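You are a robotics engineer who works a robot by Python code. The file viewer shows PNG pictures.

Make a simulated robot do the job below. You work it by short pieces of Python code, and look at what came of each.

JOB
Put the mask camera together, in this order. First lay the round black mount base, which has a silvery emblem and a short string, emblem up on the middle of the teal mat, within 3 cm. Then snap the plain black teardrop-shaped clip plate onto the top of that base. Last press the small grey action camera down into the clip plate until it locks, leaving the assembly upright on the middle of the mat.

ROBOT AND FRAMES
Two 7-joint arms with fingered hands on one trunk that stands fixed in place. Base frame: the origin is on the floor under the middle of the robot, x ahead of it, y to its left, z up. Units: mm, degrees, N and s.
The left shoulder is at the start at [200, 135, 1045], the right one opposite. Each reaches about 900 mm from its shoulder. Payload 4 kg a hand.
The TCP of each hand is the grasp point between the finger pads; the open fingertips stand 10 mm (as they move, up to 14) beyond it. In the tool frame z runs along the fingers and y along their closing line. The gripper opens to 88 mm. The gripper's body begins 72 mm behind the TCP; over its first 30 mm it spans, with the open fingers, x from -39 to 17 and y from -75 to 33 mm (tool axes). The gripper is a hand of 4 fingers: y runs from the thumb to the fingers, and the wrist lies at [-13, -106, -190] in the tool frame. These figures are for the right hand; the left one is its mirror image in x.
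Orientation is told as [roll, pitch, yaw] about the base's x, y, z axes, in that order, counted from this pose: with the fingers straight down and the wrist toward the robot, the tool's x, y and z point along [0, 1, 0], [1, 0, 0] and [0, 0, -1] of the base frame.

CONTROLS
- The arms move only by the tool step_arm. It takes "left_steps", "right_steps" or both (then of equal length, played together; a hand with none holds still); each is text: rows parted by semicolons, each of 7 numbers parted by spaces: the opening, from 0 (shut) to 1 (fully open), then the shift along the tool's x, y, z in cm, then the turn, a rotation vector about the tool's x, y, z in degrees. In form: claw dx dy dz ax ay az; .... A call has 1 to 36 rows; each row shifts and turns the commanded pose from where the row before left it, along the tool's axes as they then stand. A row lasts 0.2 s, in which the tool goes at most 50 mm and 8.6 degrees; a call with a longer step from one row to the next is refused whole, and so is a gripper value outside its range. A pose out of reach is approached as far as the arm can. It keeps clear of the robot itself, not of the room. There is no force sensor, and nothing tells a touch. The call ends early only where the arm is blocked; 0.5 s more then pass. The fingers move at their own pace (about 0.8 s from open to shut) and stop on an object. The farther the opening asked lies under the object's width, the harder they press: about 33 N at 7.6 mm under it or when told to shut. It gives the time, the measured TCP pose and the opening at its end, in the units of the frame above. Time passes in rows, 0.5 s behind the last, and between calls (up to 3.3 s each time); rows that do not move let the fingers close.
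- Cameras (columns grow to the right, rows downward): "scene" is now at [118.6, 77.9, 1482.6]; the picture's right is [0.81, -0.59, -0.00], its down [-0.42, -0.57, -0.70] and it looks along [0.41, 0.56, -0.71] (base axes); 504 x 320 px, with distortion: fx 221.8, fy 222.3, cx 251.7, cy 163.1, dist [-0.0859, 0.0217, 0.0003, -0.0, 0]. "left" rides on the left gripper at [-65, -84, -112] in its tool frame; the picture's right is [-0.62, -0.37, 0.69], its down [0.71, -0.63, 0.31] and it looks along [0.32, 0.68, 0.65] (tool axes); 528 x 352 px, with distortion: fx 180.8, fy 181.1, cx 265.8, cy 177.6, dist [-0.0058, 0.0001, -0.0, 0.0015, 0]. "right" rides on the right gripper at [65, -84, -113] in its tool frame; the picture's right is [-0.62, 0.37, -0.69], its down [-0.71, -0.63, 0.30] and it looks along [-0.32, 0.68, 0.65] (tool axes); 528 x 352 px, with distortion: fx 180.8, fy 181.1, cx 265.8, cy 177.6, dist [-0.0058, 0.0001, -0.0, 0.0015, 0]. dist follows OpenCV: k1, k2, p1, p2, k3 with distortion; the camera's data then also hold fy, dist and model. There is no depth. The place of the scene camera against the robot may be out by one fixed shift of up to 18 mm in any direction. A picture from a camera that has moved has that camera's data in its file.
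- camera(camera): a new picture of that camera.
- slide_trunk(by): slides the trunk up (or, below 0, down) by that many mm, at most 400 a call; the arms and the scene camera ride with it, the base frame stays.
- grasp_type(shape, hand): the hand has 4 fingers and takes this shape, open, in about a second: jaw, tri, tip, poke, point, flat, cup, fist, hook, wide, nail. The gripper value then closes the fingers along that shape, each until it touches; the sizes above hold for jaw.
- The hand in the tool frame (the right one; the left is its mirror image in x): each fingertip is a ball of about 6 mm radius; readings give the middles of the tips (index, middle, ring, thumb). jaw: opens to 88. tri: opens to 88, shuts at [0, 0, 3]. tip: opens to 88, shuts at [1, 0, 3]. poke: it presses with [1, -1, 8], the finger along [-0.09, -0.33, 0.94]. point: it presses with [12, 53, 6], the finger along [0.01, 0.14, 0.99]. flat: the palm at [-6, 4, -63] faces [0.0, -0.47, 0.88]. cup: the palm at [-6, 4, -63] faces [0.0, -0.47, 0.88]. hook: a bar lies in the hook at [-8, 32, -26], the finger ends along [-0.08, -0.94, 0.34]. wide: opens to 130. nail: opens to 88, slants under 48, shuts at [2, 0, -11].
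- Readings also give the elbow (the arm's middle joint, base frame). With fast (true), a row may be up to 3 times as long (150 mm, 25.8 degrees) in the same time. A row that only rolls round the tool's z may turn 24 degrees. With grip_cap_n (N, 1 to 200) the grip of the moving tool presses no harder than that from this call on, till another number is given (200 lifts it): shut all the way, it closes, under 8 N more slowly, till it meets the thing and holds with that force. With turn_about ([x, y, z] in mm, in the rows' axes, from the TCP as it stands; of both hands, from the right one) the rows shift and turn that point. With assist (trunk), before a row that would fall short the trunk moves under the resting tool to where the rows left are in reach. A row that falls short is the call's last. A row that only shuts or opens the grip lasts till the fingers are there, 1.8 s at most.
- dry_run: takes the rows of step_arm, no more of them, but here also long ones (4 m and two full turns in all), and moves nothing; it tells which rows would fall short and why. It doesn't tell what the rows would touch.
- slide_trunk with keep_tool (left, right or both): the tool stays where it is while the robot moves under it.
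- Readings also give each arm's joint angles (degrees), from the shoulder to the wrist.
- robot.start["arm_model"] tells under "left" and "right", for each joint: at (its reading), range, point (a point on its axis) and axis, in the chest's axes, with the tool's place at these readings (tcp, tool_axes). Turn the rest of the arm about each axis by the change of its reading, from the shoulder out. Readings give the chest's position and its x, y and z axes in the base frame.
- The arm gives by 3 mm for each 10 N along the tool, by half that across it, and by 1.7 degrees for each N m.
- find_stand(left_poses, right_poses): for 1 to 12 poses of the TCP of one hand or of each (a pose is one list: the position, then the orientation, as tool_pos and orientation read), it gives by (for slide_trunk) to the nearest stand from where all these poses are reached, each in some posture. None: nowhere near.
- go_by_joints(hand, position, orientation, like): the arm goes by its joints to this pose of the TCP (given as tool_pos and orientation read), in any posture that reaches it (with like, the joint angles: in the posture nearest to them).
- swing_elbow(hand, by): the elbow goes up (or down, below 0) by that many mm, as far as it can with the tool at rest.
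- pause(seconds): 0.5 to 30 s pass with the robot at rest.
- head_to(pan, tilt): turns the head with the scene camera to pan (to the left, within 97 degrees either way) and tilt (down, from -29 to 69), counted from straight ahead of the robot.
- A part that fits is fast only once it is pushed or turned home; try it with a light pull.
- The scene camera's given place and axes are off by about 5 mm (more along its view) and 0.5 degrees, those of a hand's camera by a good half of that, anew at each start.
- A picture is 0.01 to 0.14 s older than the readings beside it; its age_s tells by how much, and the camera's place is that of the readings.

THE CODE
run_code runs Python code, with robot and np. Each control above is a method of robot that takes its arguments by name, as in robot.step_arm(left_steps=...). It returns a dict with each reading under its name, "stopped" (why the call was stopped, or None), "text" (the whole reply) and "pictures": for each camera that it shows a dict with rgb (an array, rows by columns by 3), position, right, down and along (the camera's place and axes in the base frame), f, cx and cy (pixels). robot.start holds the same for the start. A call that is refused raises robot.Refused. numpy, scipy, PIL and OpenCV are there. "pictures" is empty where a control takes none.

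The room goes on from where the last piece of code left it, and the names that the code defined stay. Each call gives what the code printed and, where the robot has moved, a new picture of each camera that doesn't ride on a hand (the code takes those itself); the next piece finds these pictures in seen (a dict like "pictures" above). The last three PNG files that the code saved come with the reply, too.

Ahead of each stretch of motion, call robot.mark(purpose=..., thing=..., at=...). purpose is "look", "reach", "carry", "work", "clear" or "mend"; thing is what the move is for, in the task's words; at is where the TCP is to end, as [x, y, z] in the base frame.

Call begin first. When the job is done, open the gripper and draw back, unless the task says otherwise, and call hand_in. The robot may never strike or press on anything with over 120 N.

Request:
begin()

```text
The code runs in /workdir/runs/start0.
time: 0.0
left_tool_pos: [327.3, 513.9, 1024.5]
left_orientation: [-0.1, 0.1, -0.1]
left_width: 87.8
left_shape: jaw
left_fingertips: [[-5.3, 48.8, 1.6], [8.5, 50.1, 2.7], [23.5, 49.8, -0.1], [0.4, -50.1, 1.5]]
left_joint angles: [74.7, 13.8, -14.3, 115.7, 48.0, 60.6, -116.8]
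left_elbow: [224.6, 253.0, 1386.9]
right_tool_pos: [644.0, 23.5, 996.5]
right_orientation: [0.0, 0.0, 0.0]
right_width: 87.9
right_shape: jaw
right_fingertips: [[5.1, 49.5, 2.4], [-9.6, 49.9, 2.7], [-23.4, 49.5, 0.4], [0.0, -50.1, 1.7]]
right_joint angles: [3.4, 14.6, 30.5, 122.5, -67.5, 23.4, 82.9]
right_elbow: [323.7, -126.2, 1385.0]
trunk travel left (down, up): [-500.0, 270.0]
chest position: [200.2, 0.0, 1045.1]
chest axes: [[1.0, -0.0002, -0.0011], [0.0002, 1.0, -0.0004], [0.0011, 0.0004, 1.0]]
head pan, tilt: [53.7, 45.5]
at 0 s; pictures: scene
```

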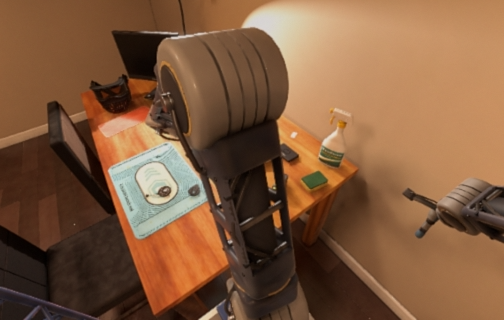

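```python
from PIL import Image
import numpy as np, json
def save(p,name,s=2):
    im=Image.fromarray(p['rgb']); im=im.resize((im.width*s,im.height*s),Image.LANCZOS); im.save(name)
for c in ['scene','left','right']:
    r=robot.camera(camera=c)
    p=r['pictures'][c]
    print(c,{k:v for k,v in p.items() if k!='rgb'})
    save(p,c+'.png',3 if c=='scene' else 2)
print(robot.start.keys())
print(robot.start['arm_model'])
print(robot.start['text'])
```

```text
scene {'position': array([ 118.6,   77.9, 1482.6]), 'right': array([ 8.053e-01, -5.928e-01, -7.000e-04]), 'down': array([-0.4233, -0.5743, -0.7007]), 'along': array([ 0.415 ,  0.5646, -0.7134]), 'f': 221.8, 'cx': 251.7, 'cy': 163.1, 'fy': 222.3, 'dist': array([-0.0859,  0.0217,  0.0003, -0.    ,  0.    ]), 'model': 'radial', 'age_s': 0.017}
left {'position': array([ 243. ,  449.3, 1136.7]), 'right': array([-0.369 , -0.62  , -0.6923]), 'down': array([-0.6301,  0.7145, -0.3041]), 'along': array([ 0.6832,  0.324 , -0.6544]), 'f': 180.8, 'cx': 265.8, 'cy': 177.6, 'fy': 181.1, 'dist': array([-0.0058,  0.0001, -0.    ,  0.0015,  0.    ]), 'model': 'radial', 'age_s': 0.016}
right {'position': array([ 560.1,   90.7, 1110.3]), 'right': array([ 0.3686, -0.6197,  0.6929]), 'down': array([-0.6291, -0.715 , -0.3048]), 'along': array([ 0.6843, -0.3235, -0.6535]), 'f': 180.8, 'cx': 265.8, 'cy': 177.6, 'fy': 181.1, 'dist': array([-0.0058,  0.0001, -0.    ,  0.0015,  0.    ]), 'model': 'radial', 'age_s': 0.018}
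dict_keys(['stopped', 'text', 'time', 'left_tool_pos', 'left_orientation', 'left_width', 'left_shape', 'left_fingertips', 'left_joint angles', 'left_elbow', 'right_tool_pos', 'right_orientation', 'right_width', 'right_shape', 'right_fingertips', 'right_joint angles', 'right_elbow', 'trunk travel left (down, up)', 'chest position', 'chest axes', 'head pan, tilt', 'pictures', 'arm_model'])
{'left': {'at': [74.71, 13.77, -14.26, 115.66, 48.03, 60.57, -116.77], 'range': [[-124.0, 124.0], [-84.0, 118.0], [-147.0, 147.0], [2.0, 147.0], [-164.0, 164.0], [-115.0, 115.0], [-172.0, 172.0]], 'point': [[-1.0, 134.7, -149.4], [-1.2, 134.6, 0.6], [5.5, 159.4, 105.6], [21.5, 253.2, 342.1], [22.0, 356.0, 306.6], [18.3, 525.1, 170.1], [60.5, 525.1, 114.2]], 'axis': [[-0.0011, -0.0004, 1.0], [-0.9646, 0.2638, -0.001], [-0.0617, -0.2292, -0.9714], [-0.998, 0.0248, 0.0575], [0.0168, -0.7779, 0.6282], [-0.7123, -0.4502, -0.5384], [-0.6028, -0.0004, 0.7979]], 'slides': [False, False, False, False, False, False, False], 'tcp': [124.5, 512.5, -19.6], 'tool_axes': [[-0.0001, 1.0, 0.0004], [1.0, 0.0001, 0.0012], [0.0012, 0.0004, -1.0]]}, 'right': {'at': [3.37, 14.61, 30.52, 122.45, -67.51, 23.39, 82.88], 'range': [[-124.0, 124.0], [-84.0, 118.0], [-147.0, 147.0], [2.0, 147.0], [-164.0, 164.0], [-115.0, 115.0], [-172.0, 172.0]], 'point': [[-1.0, -135.3, -149.5], [-1.2, -135.4, 0.5], [25.9, -137.0, 105.1], [121.1, -123.9, 341.3], [206.7, -75.0, 295.5], [335.6, 10.8, 143.0], [377.8, 10.8, 87.1]], 'axis': [[0.0011, 0.0004, -1.0], [0.0588, 0.9983, 0.0005], [0.2506, -0.0152, 0.968], [-0.44, 0.8889, 0.1279], [0.5932, 0.3946, -0.7018], [-0.7912, 0.1248, -0.5986], [0.6034, 0.0007, -0.7974]], 'slides': [False, False, False, False, False, False, False], 'tcp': [441.9, 23.6, -46.6], 'tool_axes': [[0.0003, 1.0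, 0.0011], [1.0, -0.0003, 0.002], [0.002, 0.0011, -1.0]]}}
time: 0.0
left_tool_pos: [327.3, 513.9, 1024.5]
left_orientation: [-0.1, 0.1, -0.1]
left_width: 87.8
left_shape: jaw
left_fingertips: [[-5.3, 48.8, 1.6], [8.5, 50.1, 2.7], [23.5, 49.8, -0.1], [0.4, -50.1, 1.5]]
left_joint angles: [74.7, 13.8, -14.3, 115.7, 48.0, 60.6, -116.8]
left_elbow: [224.6, 253.0, 1386.9]
right_tool_pos: [644.0, 23.5, 996.5]
right_orientation: [0.0, 0.0, 0.0]
right_width: 87.9
right_shape: jaw
right_fingertips: [[5.1, 49.5, 2.4], [-9.6, 49.9, 2.7], [-23.4, 49.5, 0.4], [0.0, -50.1, 1.7]]
right_joint angles: [3.4, 14.6, 30.5, 122.5, -67.5, 23.4, 82.9]
right_elbow: [323.7, -126.2, 1385.0]
trunk travel left (down, up): [-500.0, 270.0]
chest position: [200.2, 0.0, 1045.1]
chest axes: [[1.0, -0.0002, -0.0011], [0.0002, 1.0, -0.0004], [0.0011, 0.0004, 1.0]]
head pan, tilt: [53.7, 45.5]
at 0 s; pictures: scene.png, left.png, right.png
```

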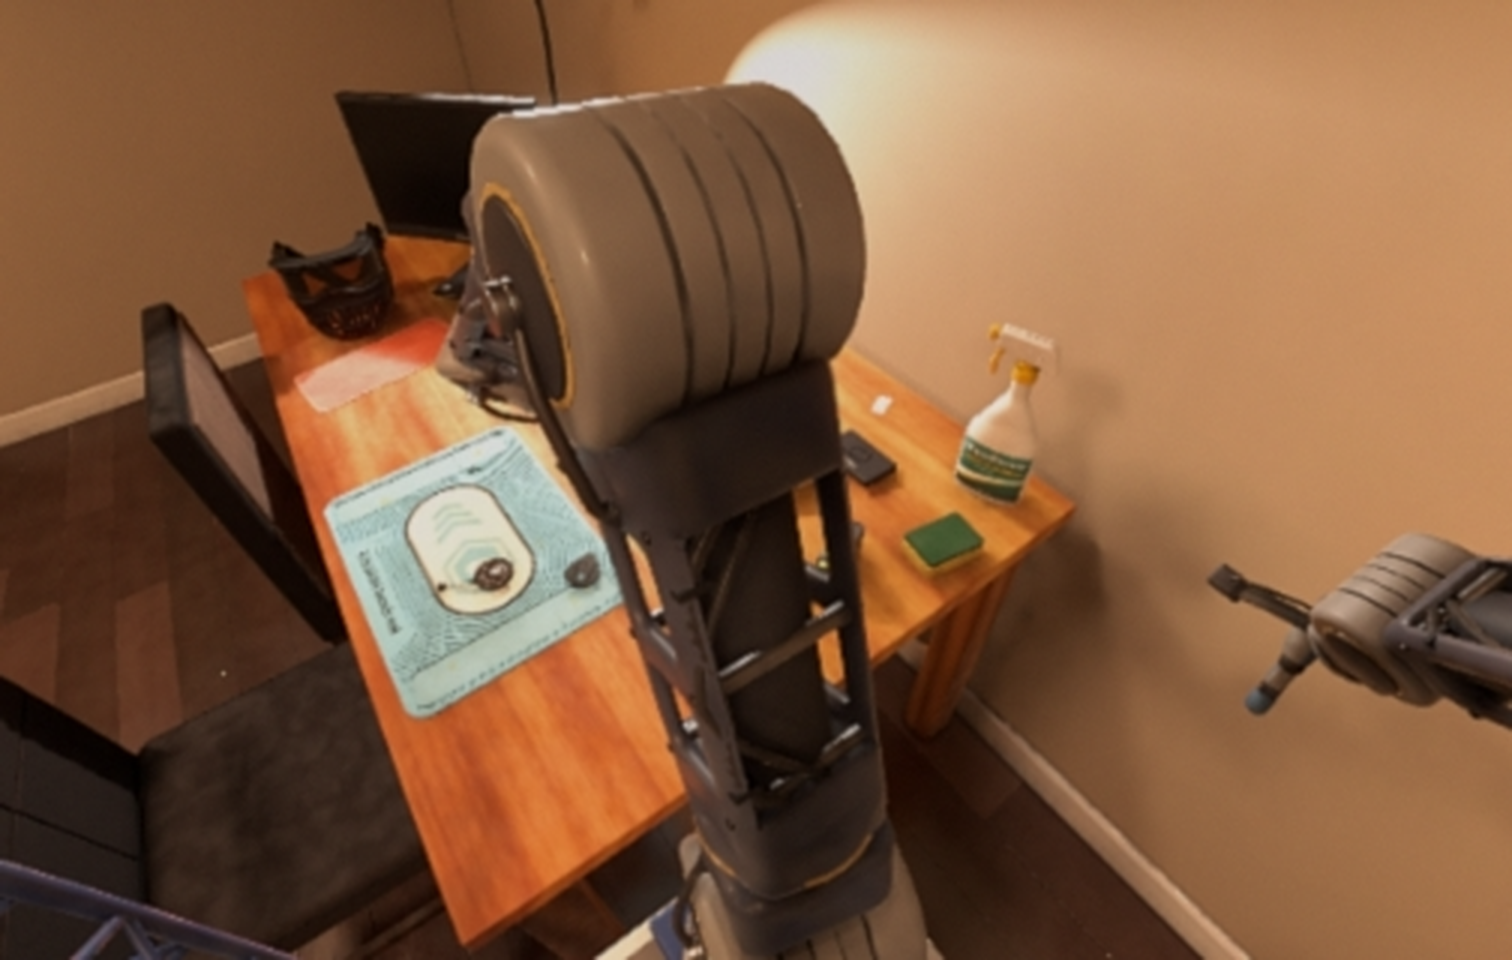

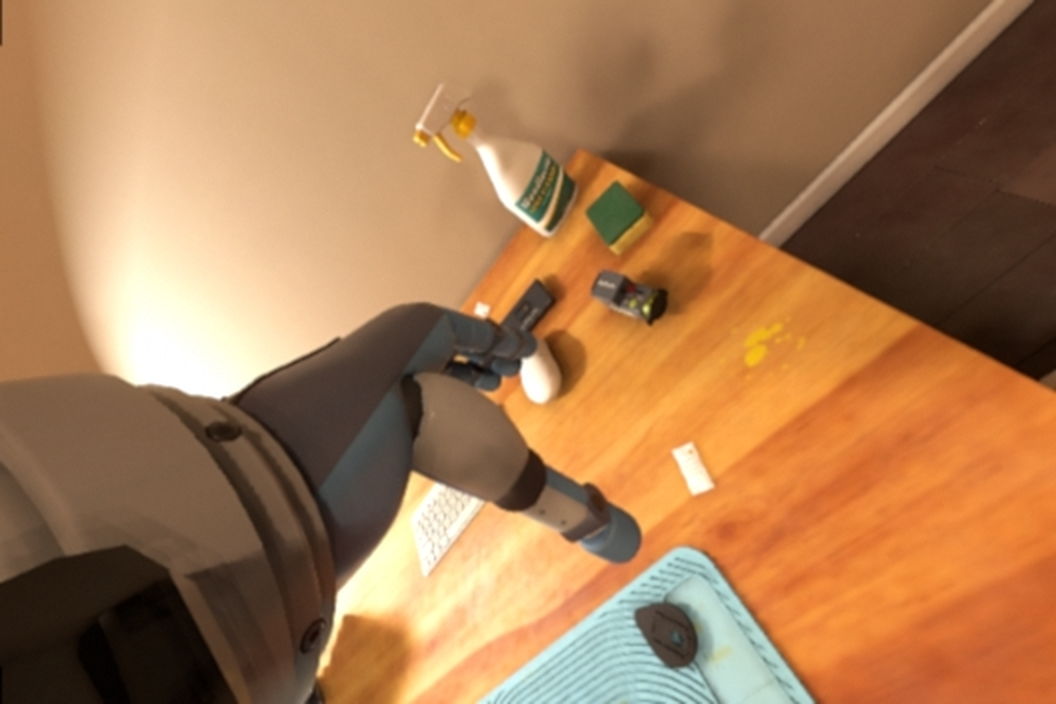

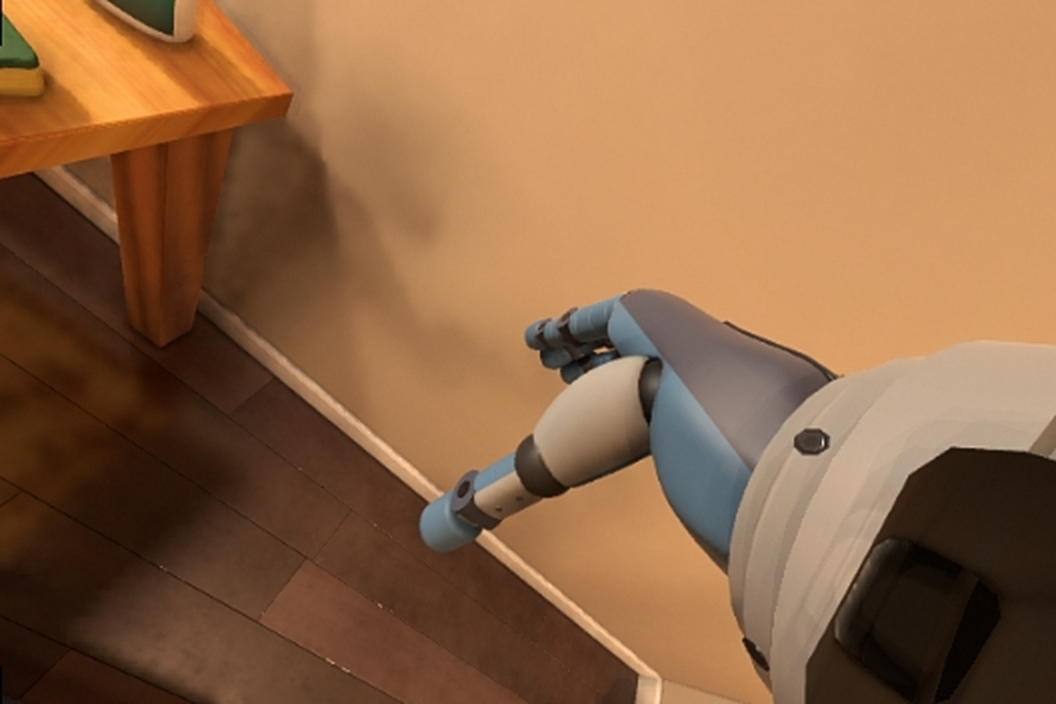

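```python
import cv2
from scipy.spatial.transform import Rotation as Rot
def K(p): return np.array([[p['f'],0,p['cx']],[0,p['fy'],p['cy']],[0,0,1]])
def ray(p,u,v):
    n=cv2.undistortPointsIter(np.array([[[u,v]]],float),K(p),np.array(p['dist'],float),None,None,(3,100,1e-9))[0,0]
    d=n[0]*p['right']+n[1]*p['down']+p['along']; return d/np.linalg.norm(d)
def onz(p,u,v,z):
    d=ray(p,u,v); t=(z-p['position'][2])/d[2]; return p['position']+t*d
def proj(p,X):
    X=np.atleast_2d(np.array(X,float))-p['position']
    C=np.stack([X@p['right'],X@p['down'],X@p['along']],1)
    return cv2.projectPoints(C,np.zeros(3),np.zeros(3),K(p),np.array(p['dist'],float))[0][:,0]
def tri(obs):
    A=np.zeros((3,3));b=np.zeros(3)
    for p,u,v in obs:
        d=ray(p,u,v);M=np.eye(3)-np.outer(d,d);A+=M;b+=M@p['position']
    X=np.linalg.solve(A,b)
    return X,[np.round(proj(p,X)[0]-[u,v],1) for p,u,v in obs]
def crop(p,box,name,s=8,gamma=1.0,grid=0):
    from PIL import ImageDraw
    a=p['rgb'].astype(float)/255
    a=(a**gamma*255).astype(np.uint8)
    im=Image.fromarray(a).crop(box); im=im.resize((im.width*s,im.height*s),Image.BICUBIC)
    d=ImageDraw.Draw(im)
    g=grid or 10
    for x in range((box[0]+g-1)//g*g,box[2],g):
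        X=(x-box[0]+.5)*s; d.line([(X,0),(X,8)],fill='yellow'); d.text((X+2,8),str(x),fill='yellow')
    for y in range((box[1]+g-1)//g*g,box[3],g):
        Y=(y-box[1]+.5)*s; d.line([(0,Y),(8,Y)],fill='yellow'); d.text((10,Y-4),str(y),fill='yellow')
    im.save(name)
S0=robot.camera(camera='scene')['pictures']['scene']
L0=robot.camera(camera='left')['pictures']['left']
R0=robot.camera(camera='right')['pictures']['right']
crop(S0,(100,130,220,245),'a.png',8,.8)
crop(L0,(270,110,360,180),'b.png',12,.7)
crop(L0,(290,265,400,352),'c.png',10,.7)
print(tri([(S0,1075/3-.5,510/3-.5),(L0,582/2-.5,150/2-.5),(R0,292/2-.5,93/2-.5)]))
print(tri([(S0,583/3-.5,571/3-.5),(L0,667/2-.5,635/2-.5)]))
print(tri([(S0,943/3-.5,538/3-.5),(L0,616/2-.5,213/2-.5)]))
print(tri([(S0,881/3-.5,404/3-.5),(L0,482/2-.5,310/2-.5)]))
```

```text
(array([916.67469052, 336.60103912, 748.55111897]), [array([ 0.3, -0.3]), array([-0.6, -0.1]), array([-1. ,  1.6])])
(array([258.97762382, 661.66527817, 763.56124198]), [array([1., 0.]), array([0.2, 2.8])])
(array([670.90610397, 399.37754075, 789.65801744]), [array([-0.2,  0.6]), array([-1. , -0.2])])
(array([830.58402348, 681.60096938, 766.42652415]), [array([0.1, 0.7]), array([-1.,  0.])])
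at 0 s; pictures: a.png, b.png, c.png
```

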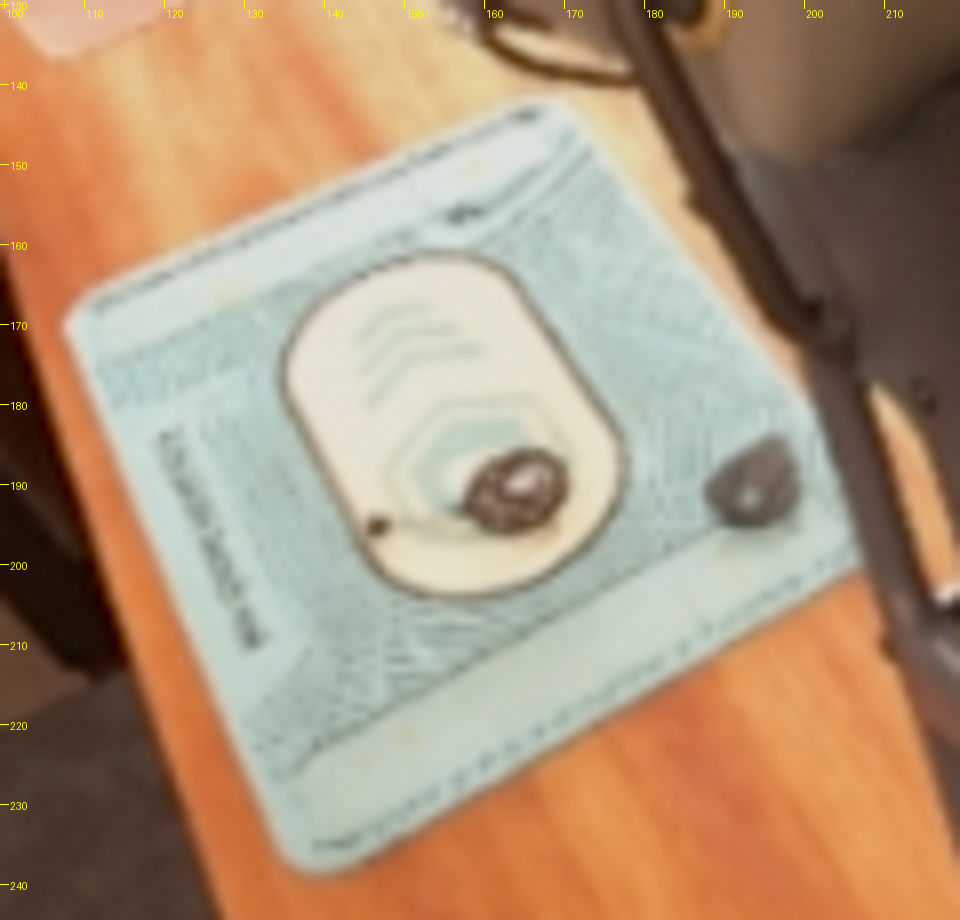

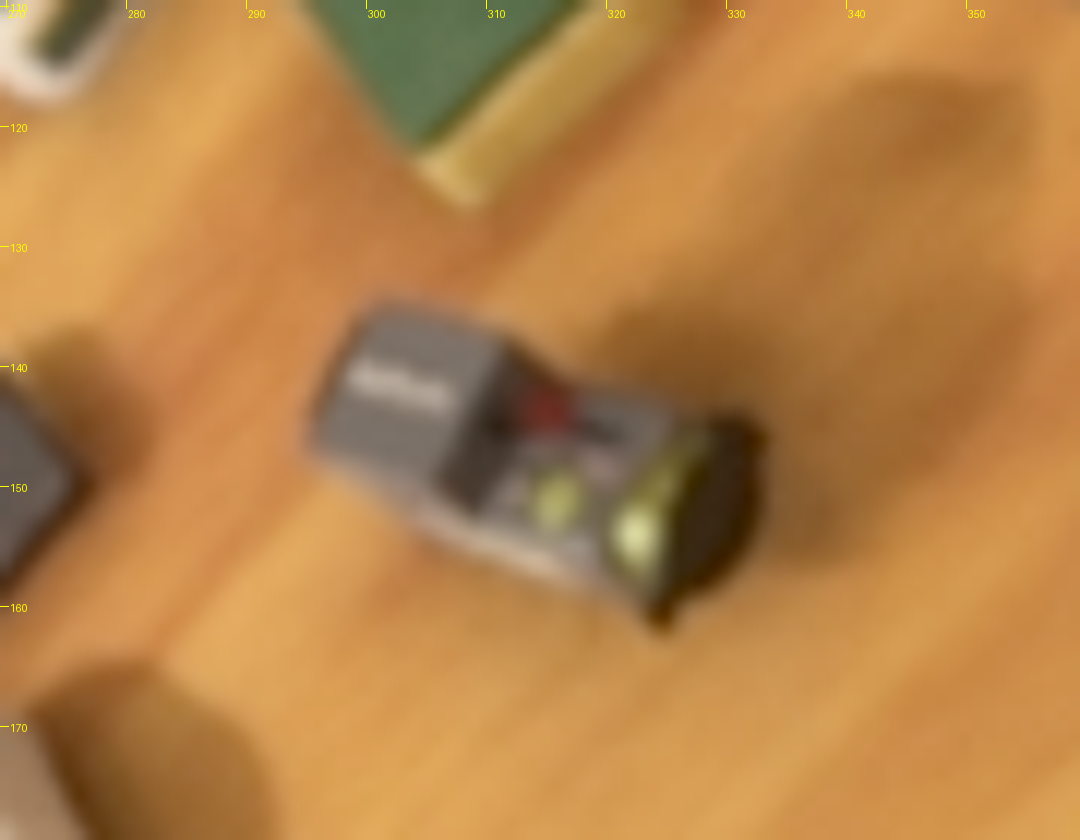

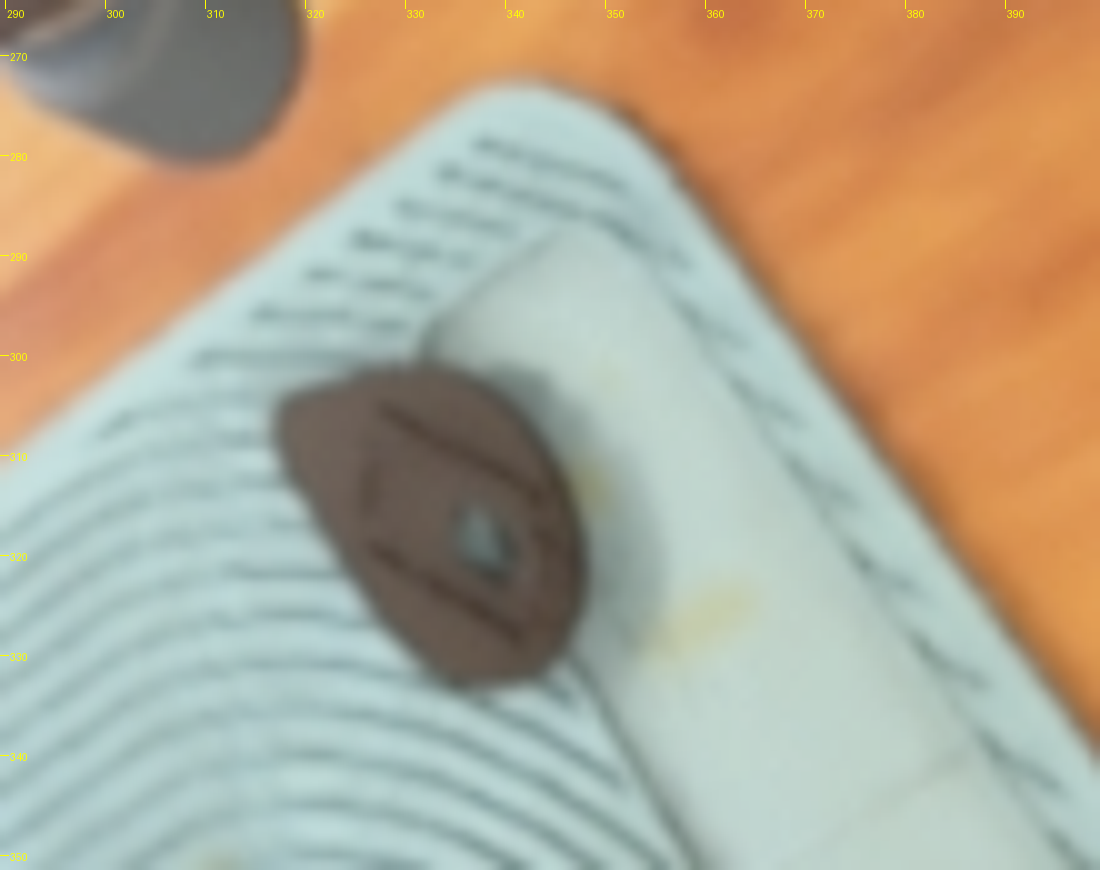

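```python
def ortho(p,x0,x1,y0,y1,z,name=None,res=1.0,gamma=1.0,grid=50,marks=()):
    from PIL import ImageDraw
    # picture: x to the right, y up
    xs=np.arange(x0,x1,res); ys=np.arange(y1,y0,-res)
    XX,YY=np.meshgrid(xs,ys)
    P=np.stack([XX.ravel(),YY.ravel(),np.full(XX.size,z)],1)
    Xc=P-p['position']; a=Xc@p['along']
    xn=(Xc@p['right'])/a; yn=(Xc@p['down'])/a
    k1,k2,p1,p2,k3=p['dist']; r2=xn*xn+yn*yn; g=1+k1*r2+k2*r2*r2
    xd=xn*g+2*p1*xn*yn+p2*(r2+2*xn*xn); yd=yn*g+p1*(r2+2*yn*yn)+2*p2*xn*yn
    u=(p['f']*xd+p['cx']); v=(p['fy']*yd+p['cy']); u[a<=0]=-10
    im=cv2.remap(p['rgb'],u.reshape(XX.shape).astype(np.float32),v.reshape(XX.shape).astype(np.float32),cv2.INTER_CUBIC)
    raw=im.copy()
    if name:
        im=Image.fromarray(((im/255.)**gamma*255).astype(np.uint8)); d=ImageDraw.Draw(im)
        for x in range(int(np.ceil(x0/grid))*grid,int(x1),grid):
            X=(x-x0)/res; d.line([(X,0),(X,8)],fill='yellow'); d.text((X+2,8),str(x),fill='yellow')
            for y in range(int(np.ceil(y0/grid))*grid,int(y1),grid):
                Y=(y1-y)/res; d.line([(X-2,Y),(X+2,Y)],fill='red'); d.line([(X,Y-2),(X,Y+2)],fill='red')
        for y in range(int(np.ceil(y0/grid))*grid,int(y1),grid):
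            Y=(y1-y)/res; d.line([(0,Y),(8,Y)],fill='yellow'); d.text((10,Y-4),str(y),fill='yellow')
        for m in marks:
            X=(m[0]-x0)/res;Y=(y1-m[1])/res; d.ellipse([X-3,Y-3,X+3,Y+3],outline='lime')
        im.save(name)
    return raw
ortho(S0,-200,950,250,1250,755,'a.png',1.0)
ortho(L0,-200,950,250,1250,755,'b.png',1.0)
```

```text
at 0 s; pictures: a.png, b.png
```

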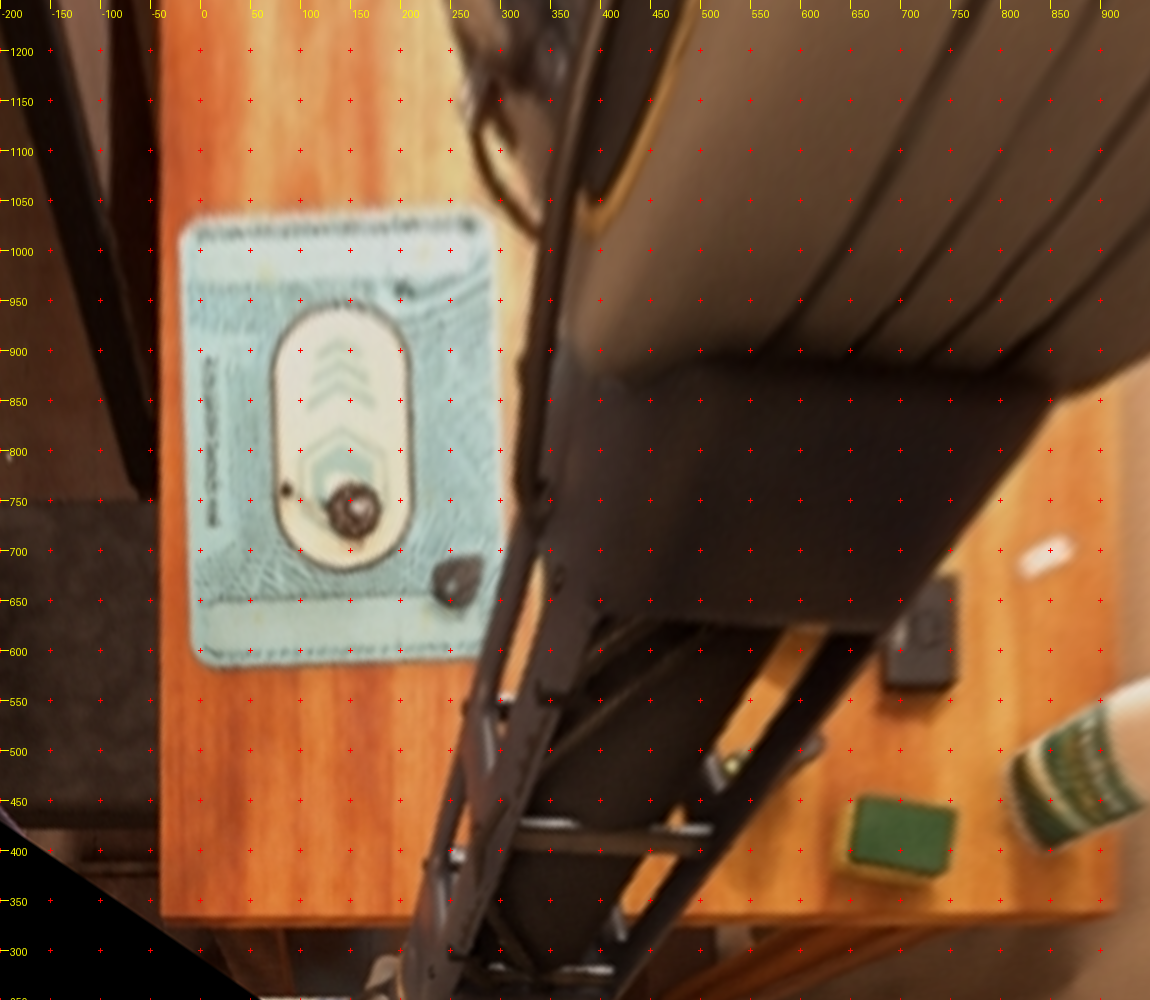

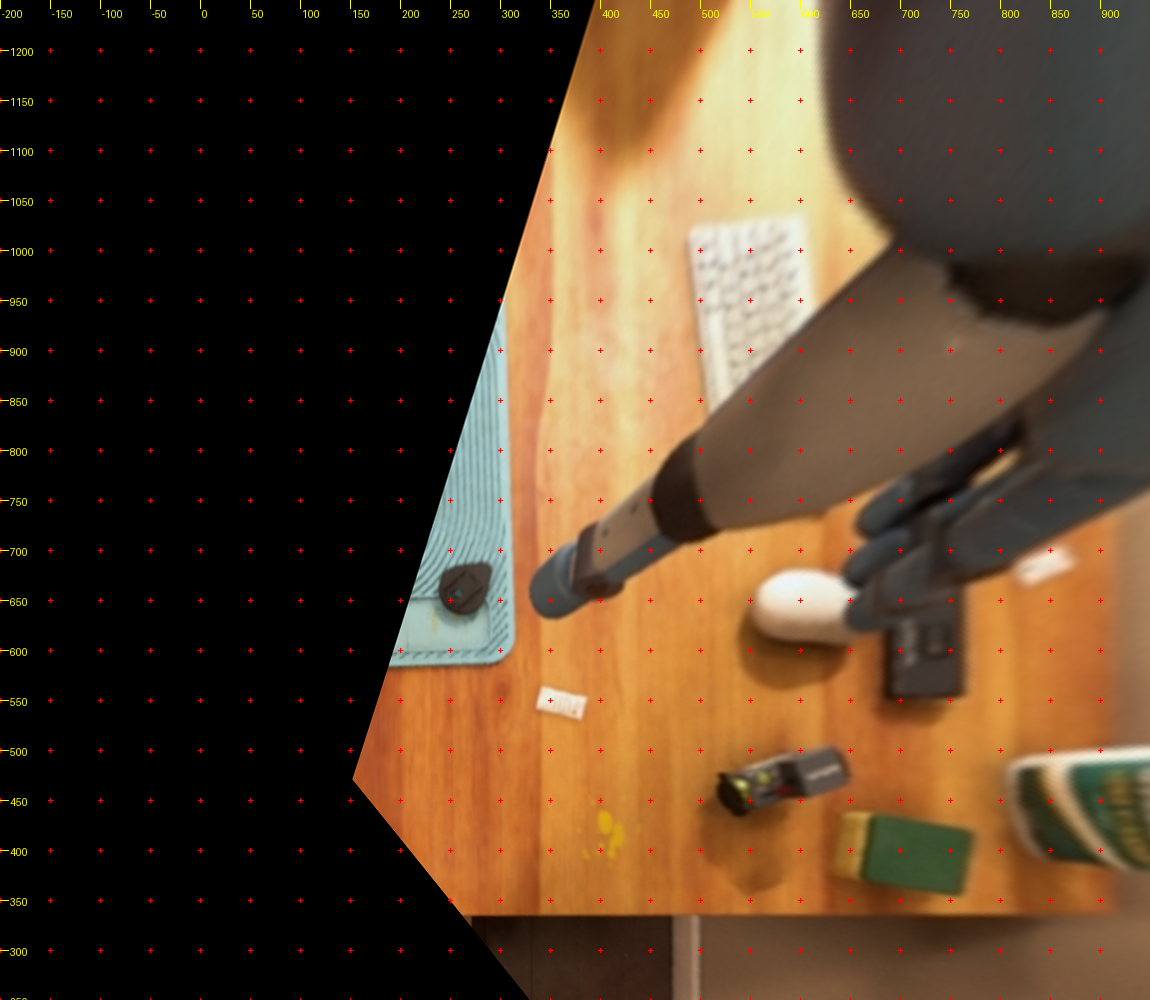

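```python
from scipy.spatial.transform import Slerp
RZ=np.array([[0,1,0],[1,0,0],[0,0,-1.]]).T
def Rm(o): return Rot.from_euler('xyz',o,degrees=True).as_matrix()@RZ
def Om(R): return Rot.from_matrix(R@RZ.T).as_euler('xyz',degrees=True)
st={'p':np.array(robot.start['left_tool_pos'],float),'R':Rm(robot.start['left_orientation']),'g':1.0}
def plan(wps,p=None,R=None,g=None):
    # wps: list of (pos, orient, grip, nrows[, ease])
    p=st['p'].copy() if p is None else np.array(p,float); R=st['R'].copy() if R is None else R; g=st['g'] if g is None else g
    rows=[]
    for w in wps:
        P,O,G,n=w[:4]; ease=w[4] if len(w)>4 else 0
        P=p.copy() if P is None else np.array(P,float); R1=R.copy() if O is None else (O if np.shape(O)==(3,3) else Rm(O)); G=g if G is None else G
        p0,R0_,g0=p.copy(),R.copy(),g
        rv=Rot.from_matrix(R0_.T@R1).as_rotvec()
        for i in range(1,n+1):
            s=i/n; s=(1-ease)*s+ease*(3*s*s-2*s**3)
            pn=p0+(P-p0)*s; Rn=R0_@Rot.from_rotvec(rv*s).as_matrix(); gn=g0+(G-g0)*i/n
            d=R.T@(pn-p)/10; a=Rot.from_matrix(R.T@Rn).as_rotvec(degrees=True)
            rows.append([gn,*d,*a]); p,R,g=pn,Rn,gn
    txt='; '.join(' '.join('%.4f'%x for x in r) for r in rows)
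    return txt,p,R,g
def show(r):
    print('t',r.get('time'),'stop',r['stopped'],'pos',r['left_tool_pos'],'ori',r['left_orientation'],'w',r['left_width'],'| cmd',np.round(st['p'],1),np.round(Om(st['R']),1),'g %.2f'%st['g'])
    print('  tips',r['left_fingertips'],'joints',r['left_joint angles'],'elbow',r['left_elbow'],'chest',r['chest position'])
def go(wps,**kw):
    global last
    txt,p,R,g=plan(wps)
    r=robot.step_arm(left_steps=txt,**kw); st.update(p=p,R=R,g=g); last=r; show(r); return r
def dry(wps,**kw):
    txt,p,R,g=plan(wps,**kw); r=robot.dry_run(left_steps=txt); print(r['text']); return r
def cam(c='left'): return robot.camera(camera=c)['pictures'][c]
dry([([215,660,920],[0,0,60],1,9),([153,738,860],[0,0,90],1,5),([153,738,770],None,1,3),([146,813,770],None,1,3)])
print(robot.find_stand(left_poses=[[146,813,770,0,0,90],[146,813,900,0,0,90],[262,662,770,0,0,135],[540,462,820,0,0,45],[146,813,780,0,0,135],[146,813,780,0,0,45]])['text'])
```

```text
every row is in reach
left fingertips at the last pose, as now bent (base frame): [[149.0, 861.0, 768.0], [135.0, 862.0, 767.0], [121.0, 862.0, 770.0], [144.0, 762.0, 769.0]]
by: 0.0
at 0 s; pictures: scene
```

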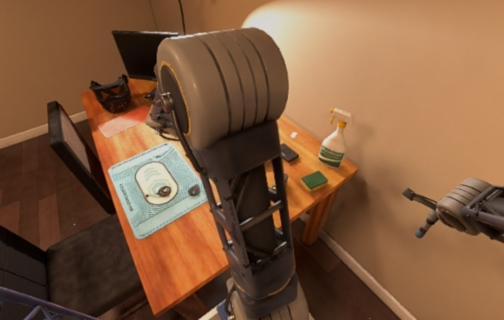

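```python
robot.mark(purpose='reach',thing='round black mount base',at=[153,738,860])
r=go([([222,648,915],[0,0,55],1,9,0.5)])
L1=cam(); save(L1,'a.png',2)
ortho(L1,50,350,580,880,757,'b.png',0.3,grid=20)
```

```text
t 2.9 stop None pos [221.8, 646.8, 916.4] ori [-0.1, -0.2, 55.2] w 87.8 | cmd [222. 648. 915.] [ 0.  0. 55.] g 1.00
  tips [[-5.3, 48.8, 1.6], [8.5, 50.1, 2.7], [23.5, 49.8, -0.1], [0.4, -50.1, 1.5]] joints [82.5, 31.0, -17.9, 113.1, 81.5, 32.7, -111.0] elbow [219.1, 352.6, 1335.3] chest [200.1, 0.1, 1045.1]
at 3 s; pictures: scene, a.png, b.png
```

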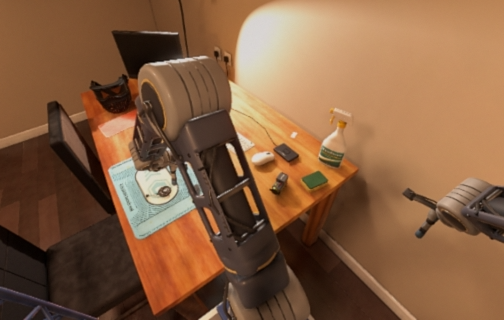

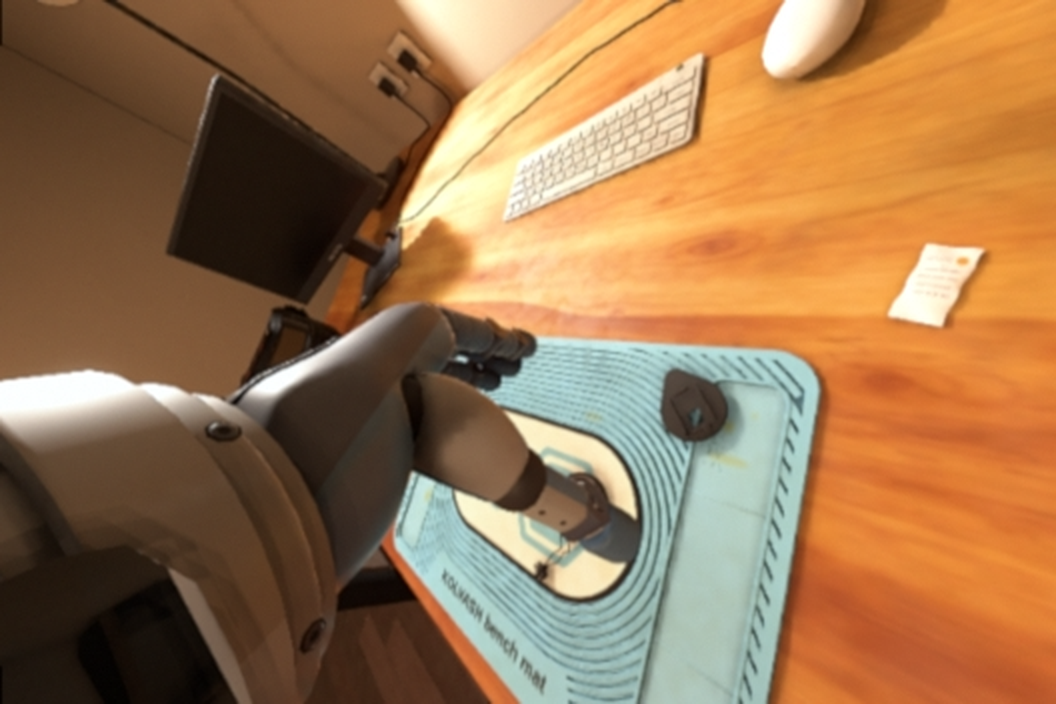

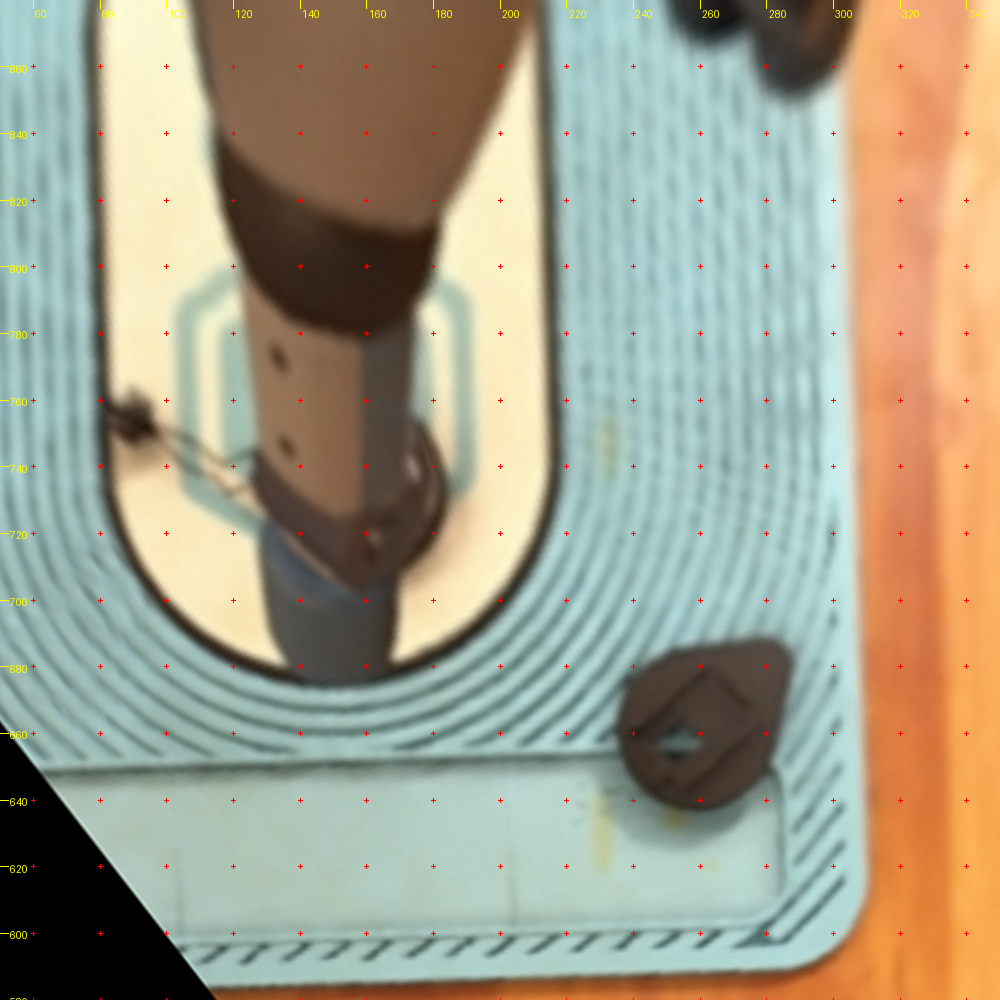

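```python
S1=cam('scene')
crop(L1,(320,170,380,235),'a.png',14,.6)
crop(S1,(255,140,335,205),'b.png',12,.7)
# mat height by photo-consistency between L0 and L1
def ncc(a,b):
    a=a.astype(float);b=b.astype(float);a-=a.mean((0,1));b-=b.mean((0,1));return (a*b).sum()/np.sqrt((a*a).sum()*(b*b).sum())
def shift(a,b):
    a=cv2.cvtColor(a,cv2.COLOR_RGB2GRAY);b=cv2.cvtColor(b,cv2.COLOR_RGB2GRAY)
    m=12; r=cv2.matchTemplate(a,b[m:-m,m:-m],cv2.TM_CCOEFF_NORMED); _,mx,_,loc=cv2.minMaxLoc(r); return round(mx,3),(loc[0]-m,loc[1]-m)
for z in range(746,766,2):
    print(z,shift(ortho(L0,230,320,575,632,z,res=.5),ortho(L1,230,320,575,632,z,res=.5)),shift(ortho(L0,320,400,515,580,z,res=.5),ortho(L1,320,400,515,580,z,res=.5)),shift(ortho(L0,230,295,630,695,z,res=.5),ortho(L1,230,295,630,695,z,res=.5)))
```

```text
746 (0.943, (5, 1)) (0.964, (5, 1)) (0.982, (5, 1))
748 (0.941, (5, 2)) (0.965, (6, 2)) (0.982, (6, 2))
750 (0.941, (6, 2)) (0.964, (7, 3)) (0.984, (6, 2))
752 (0.941, (6, 3)) (0.963, (7, 4)) (0.984, (6, 3))
754 (0.94, (7, 4)) (0.963, (8, 5)) (0.984, (6, 3))
756 (0.938, (8, 4)) (0.962, (9, 6)) (0.985, (7, 3))
758 (0.939, (8, 5)) (0.961, (10, 7)) (0.987, (7, 4))
760 (0.939, (8, 6)) (0.961, (10, 8)) (0.987, (7, 4))
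762 (0.936, (8, 7)) (0.96, (11, 8)) (0.987, (8, 5))
764 (0.936, (9, 7)) (0.959, (11, 9)) (0.989, (8, 5))
at 3 s; pictures: a.png, b.png
```

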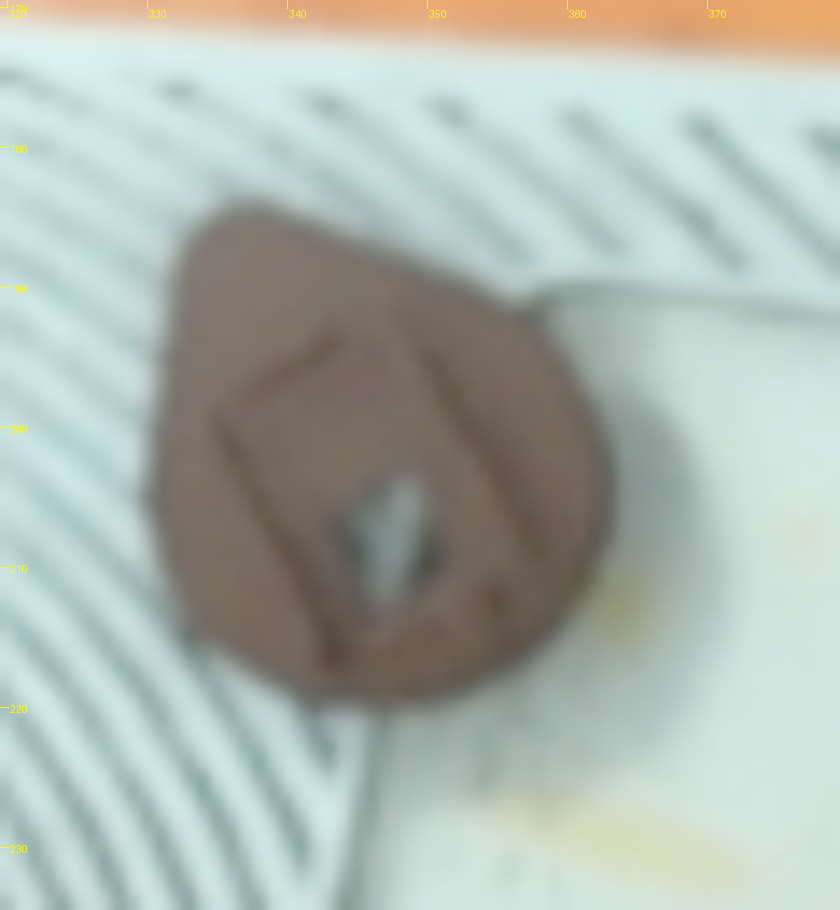

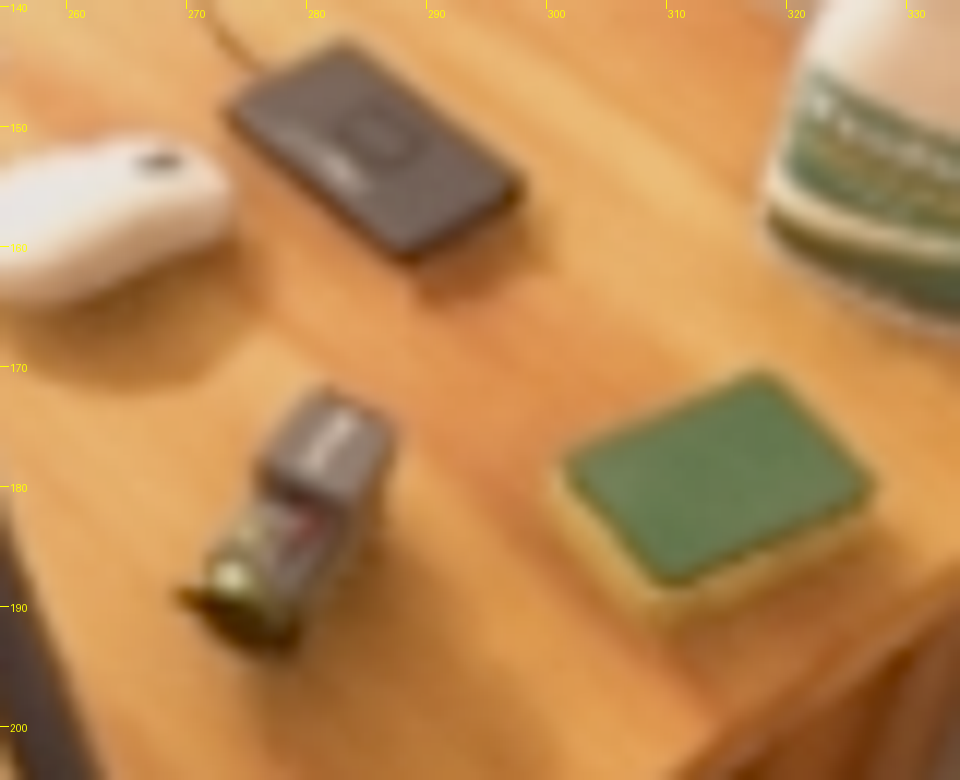

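```python
robot.mark(purpose='reach',thing='round black mount base',at=[157,732,835])
r=go([([157,732,835],[0,0,90],1,6,0.5)])
L2=cam(); save(L2,'a.png',2)
ortho(L2,50,350,580,880,757,'b.png',0.3,grid=20)
u,v=proj(L2,[157,732,760])[0]; crop(L2,(int(u)-45,int(v)-45,int(u)+45,int(v)+45),'c.png',11,.7)
```

```text
t 4.5 stop None pos [156.6, 729.2, 835.9] ori [-0.2, 0.2, 90.3] w 87.8 | cmd [157. 732. 835.] [ 0.  0. 90.] g 1.00
  tips [[-5.3, 48.8, 1.6], [8.5, 50.1, 2.7], [23.5, 49.8, -0.1], [0.4, -50.1, 1.5]] joints [83.2, 47.0, -18.7, 100.8, 106.0, 15.1, -102.9] elbow [223.2, 419.7, 1265.6] chest [200.1, 0.2, 1045.1]
at 5 s; pictures: scene, a.png, b.png, c.png
```

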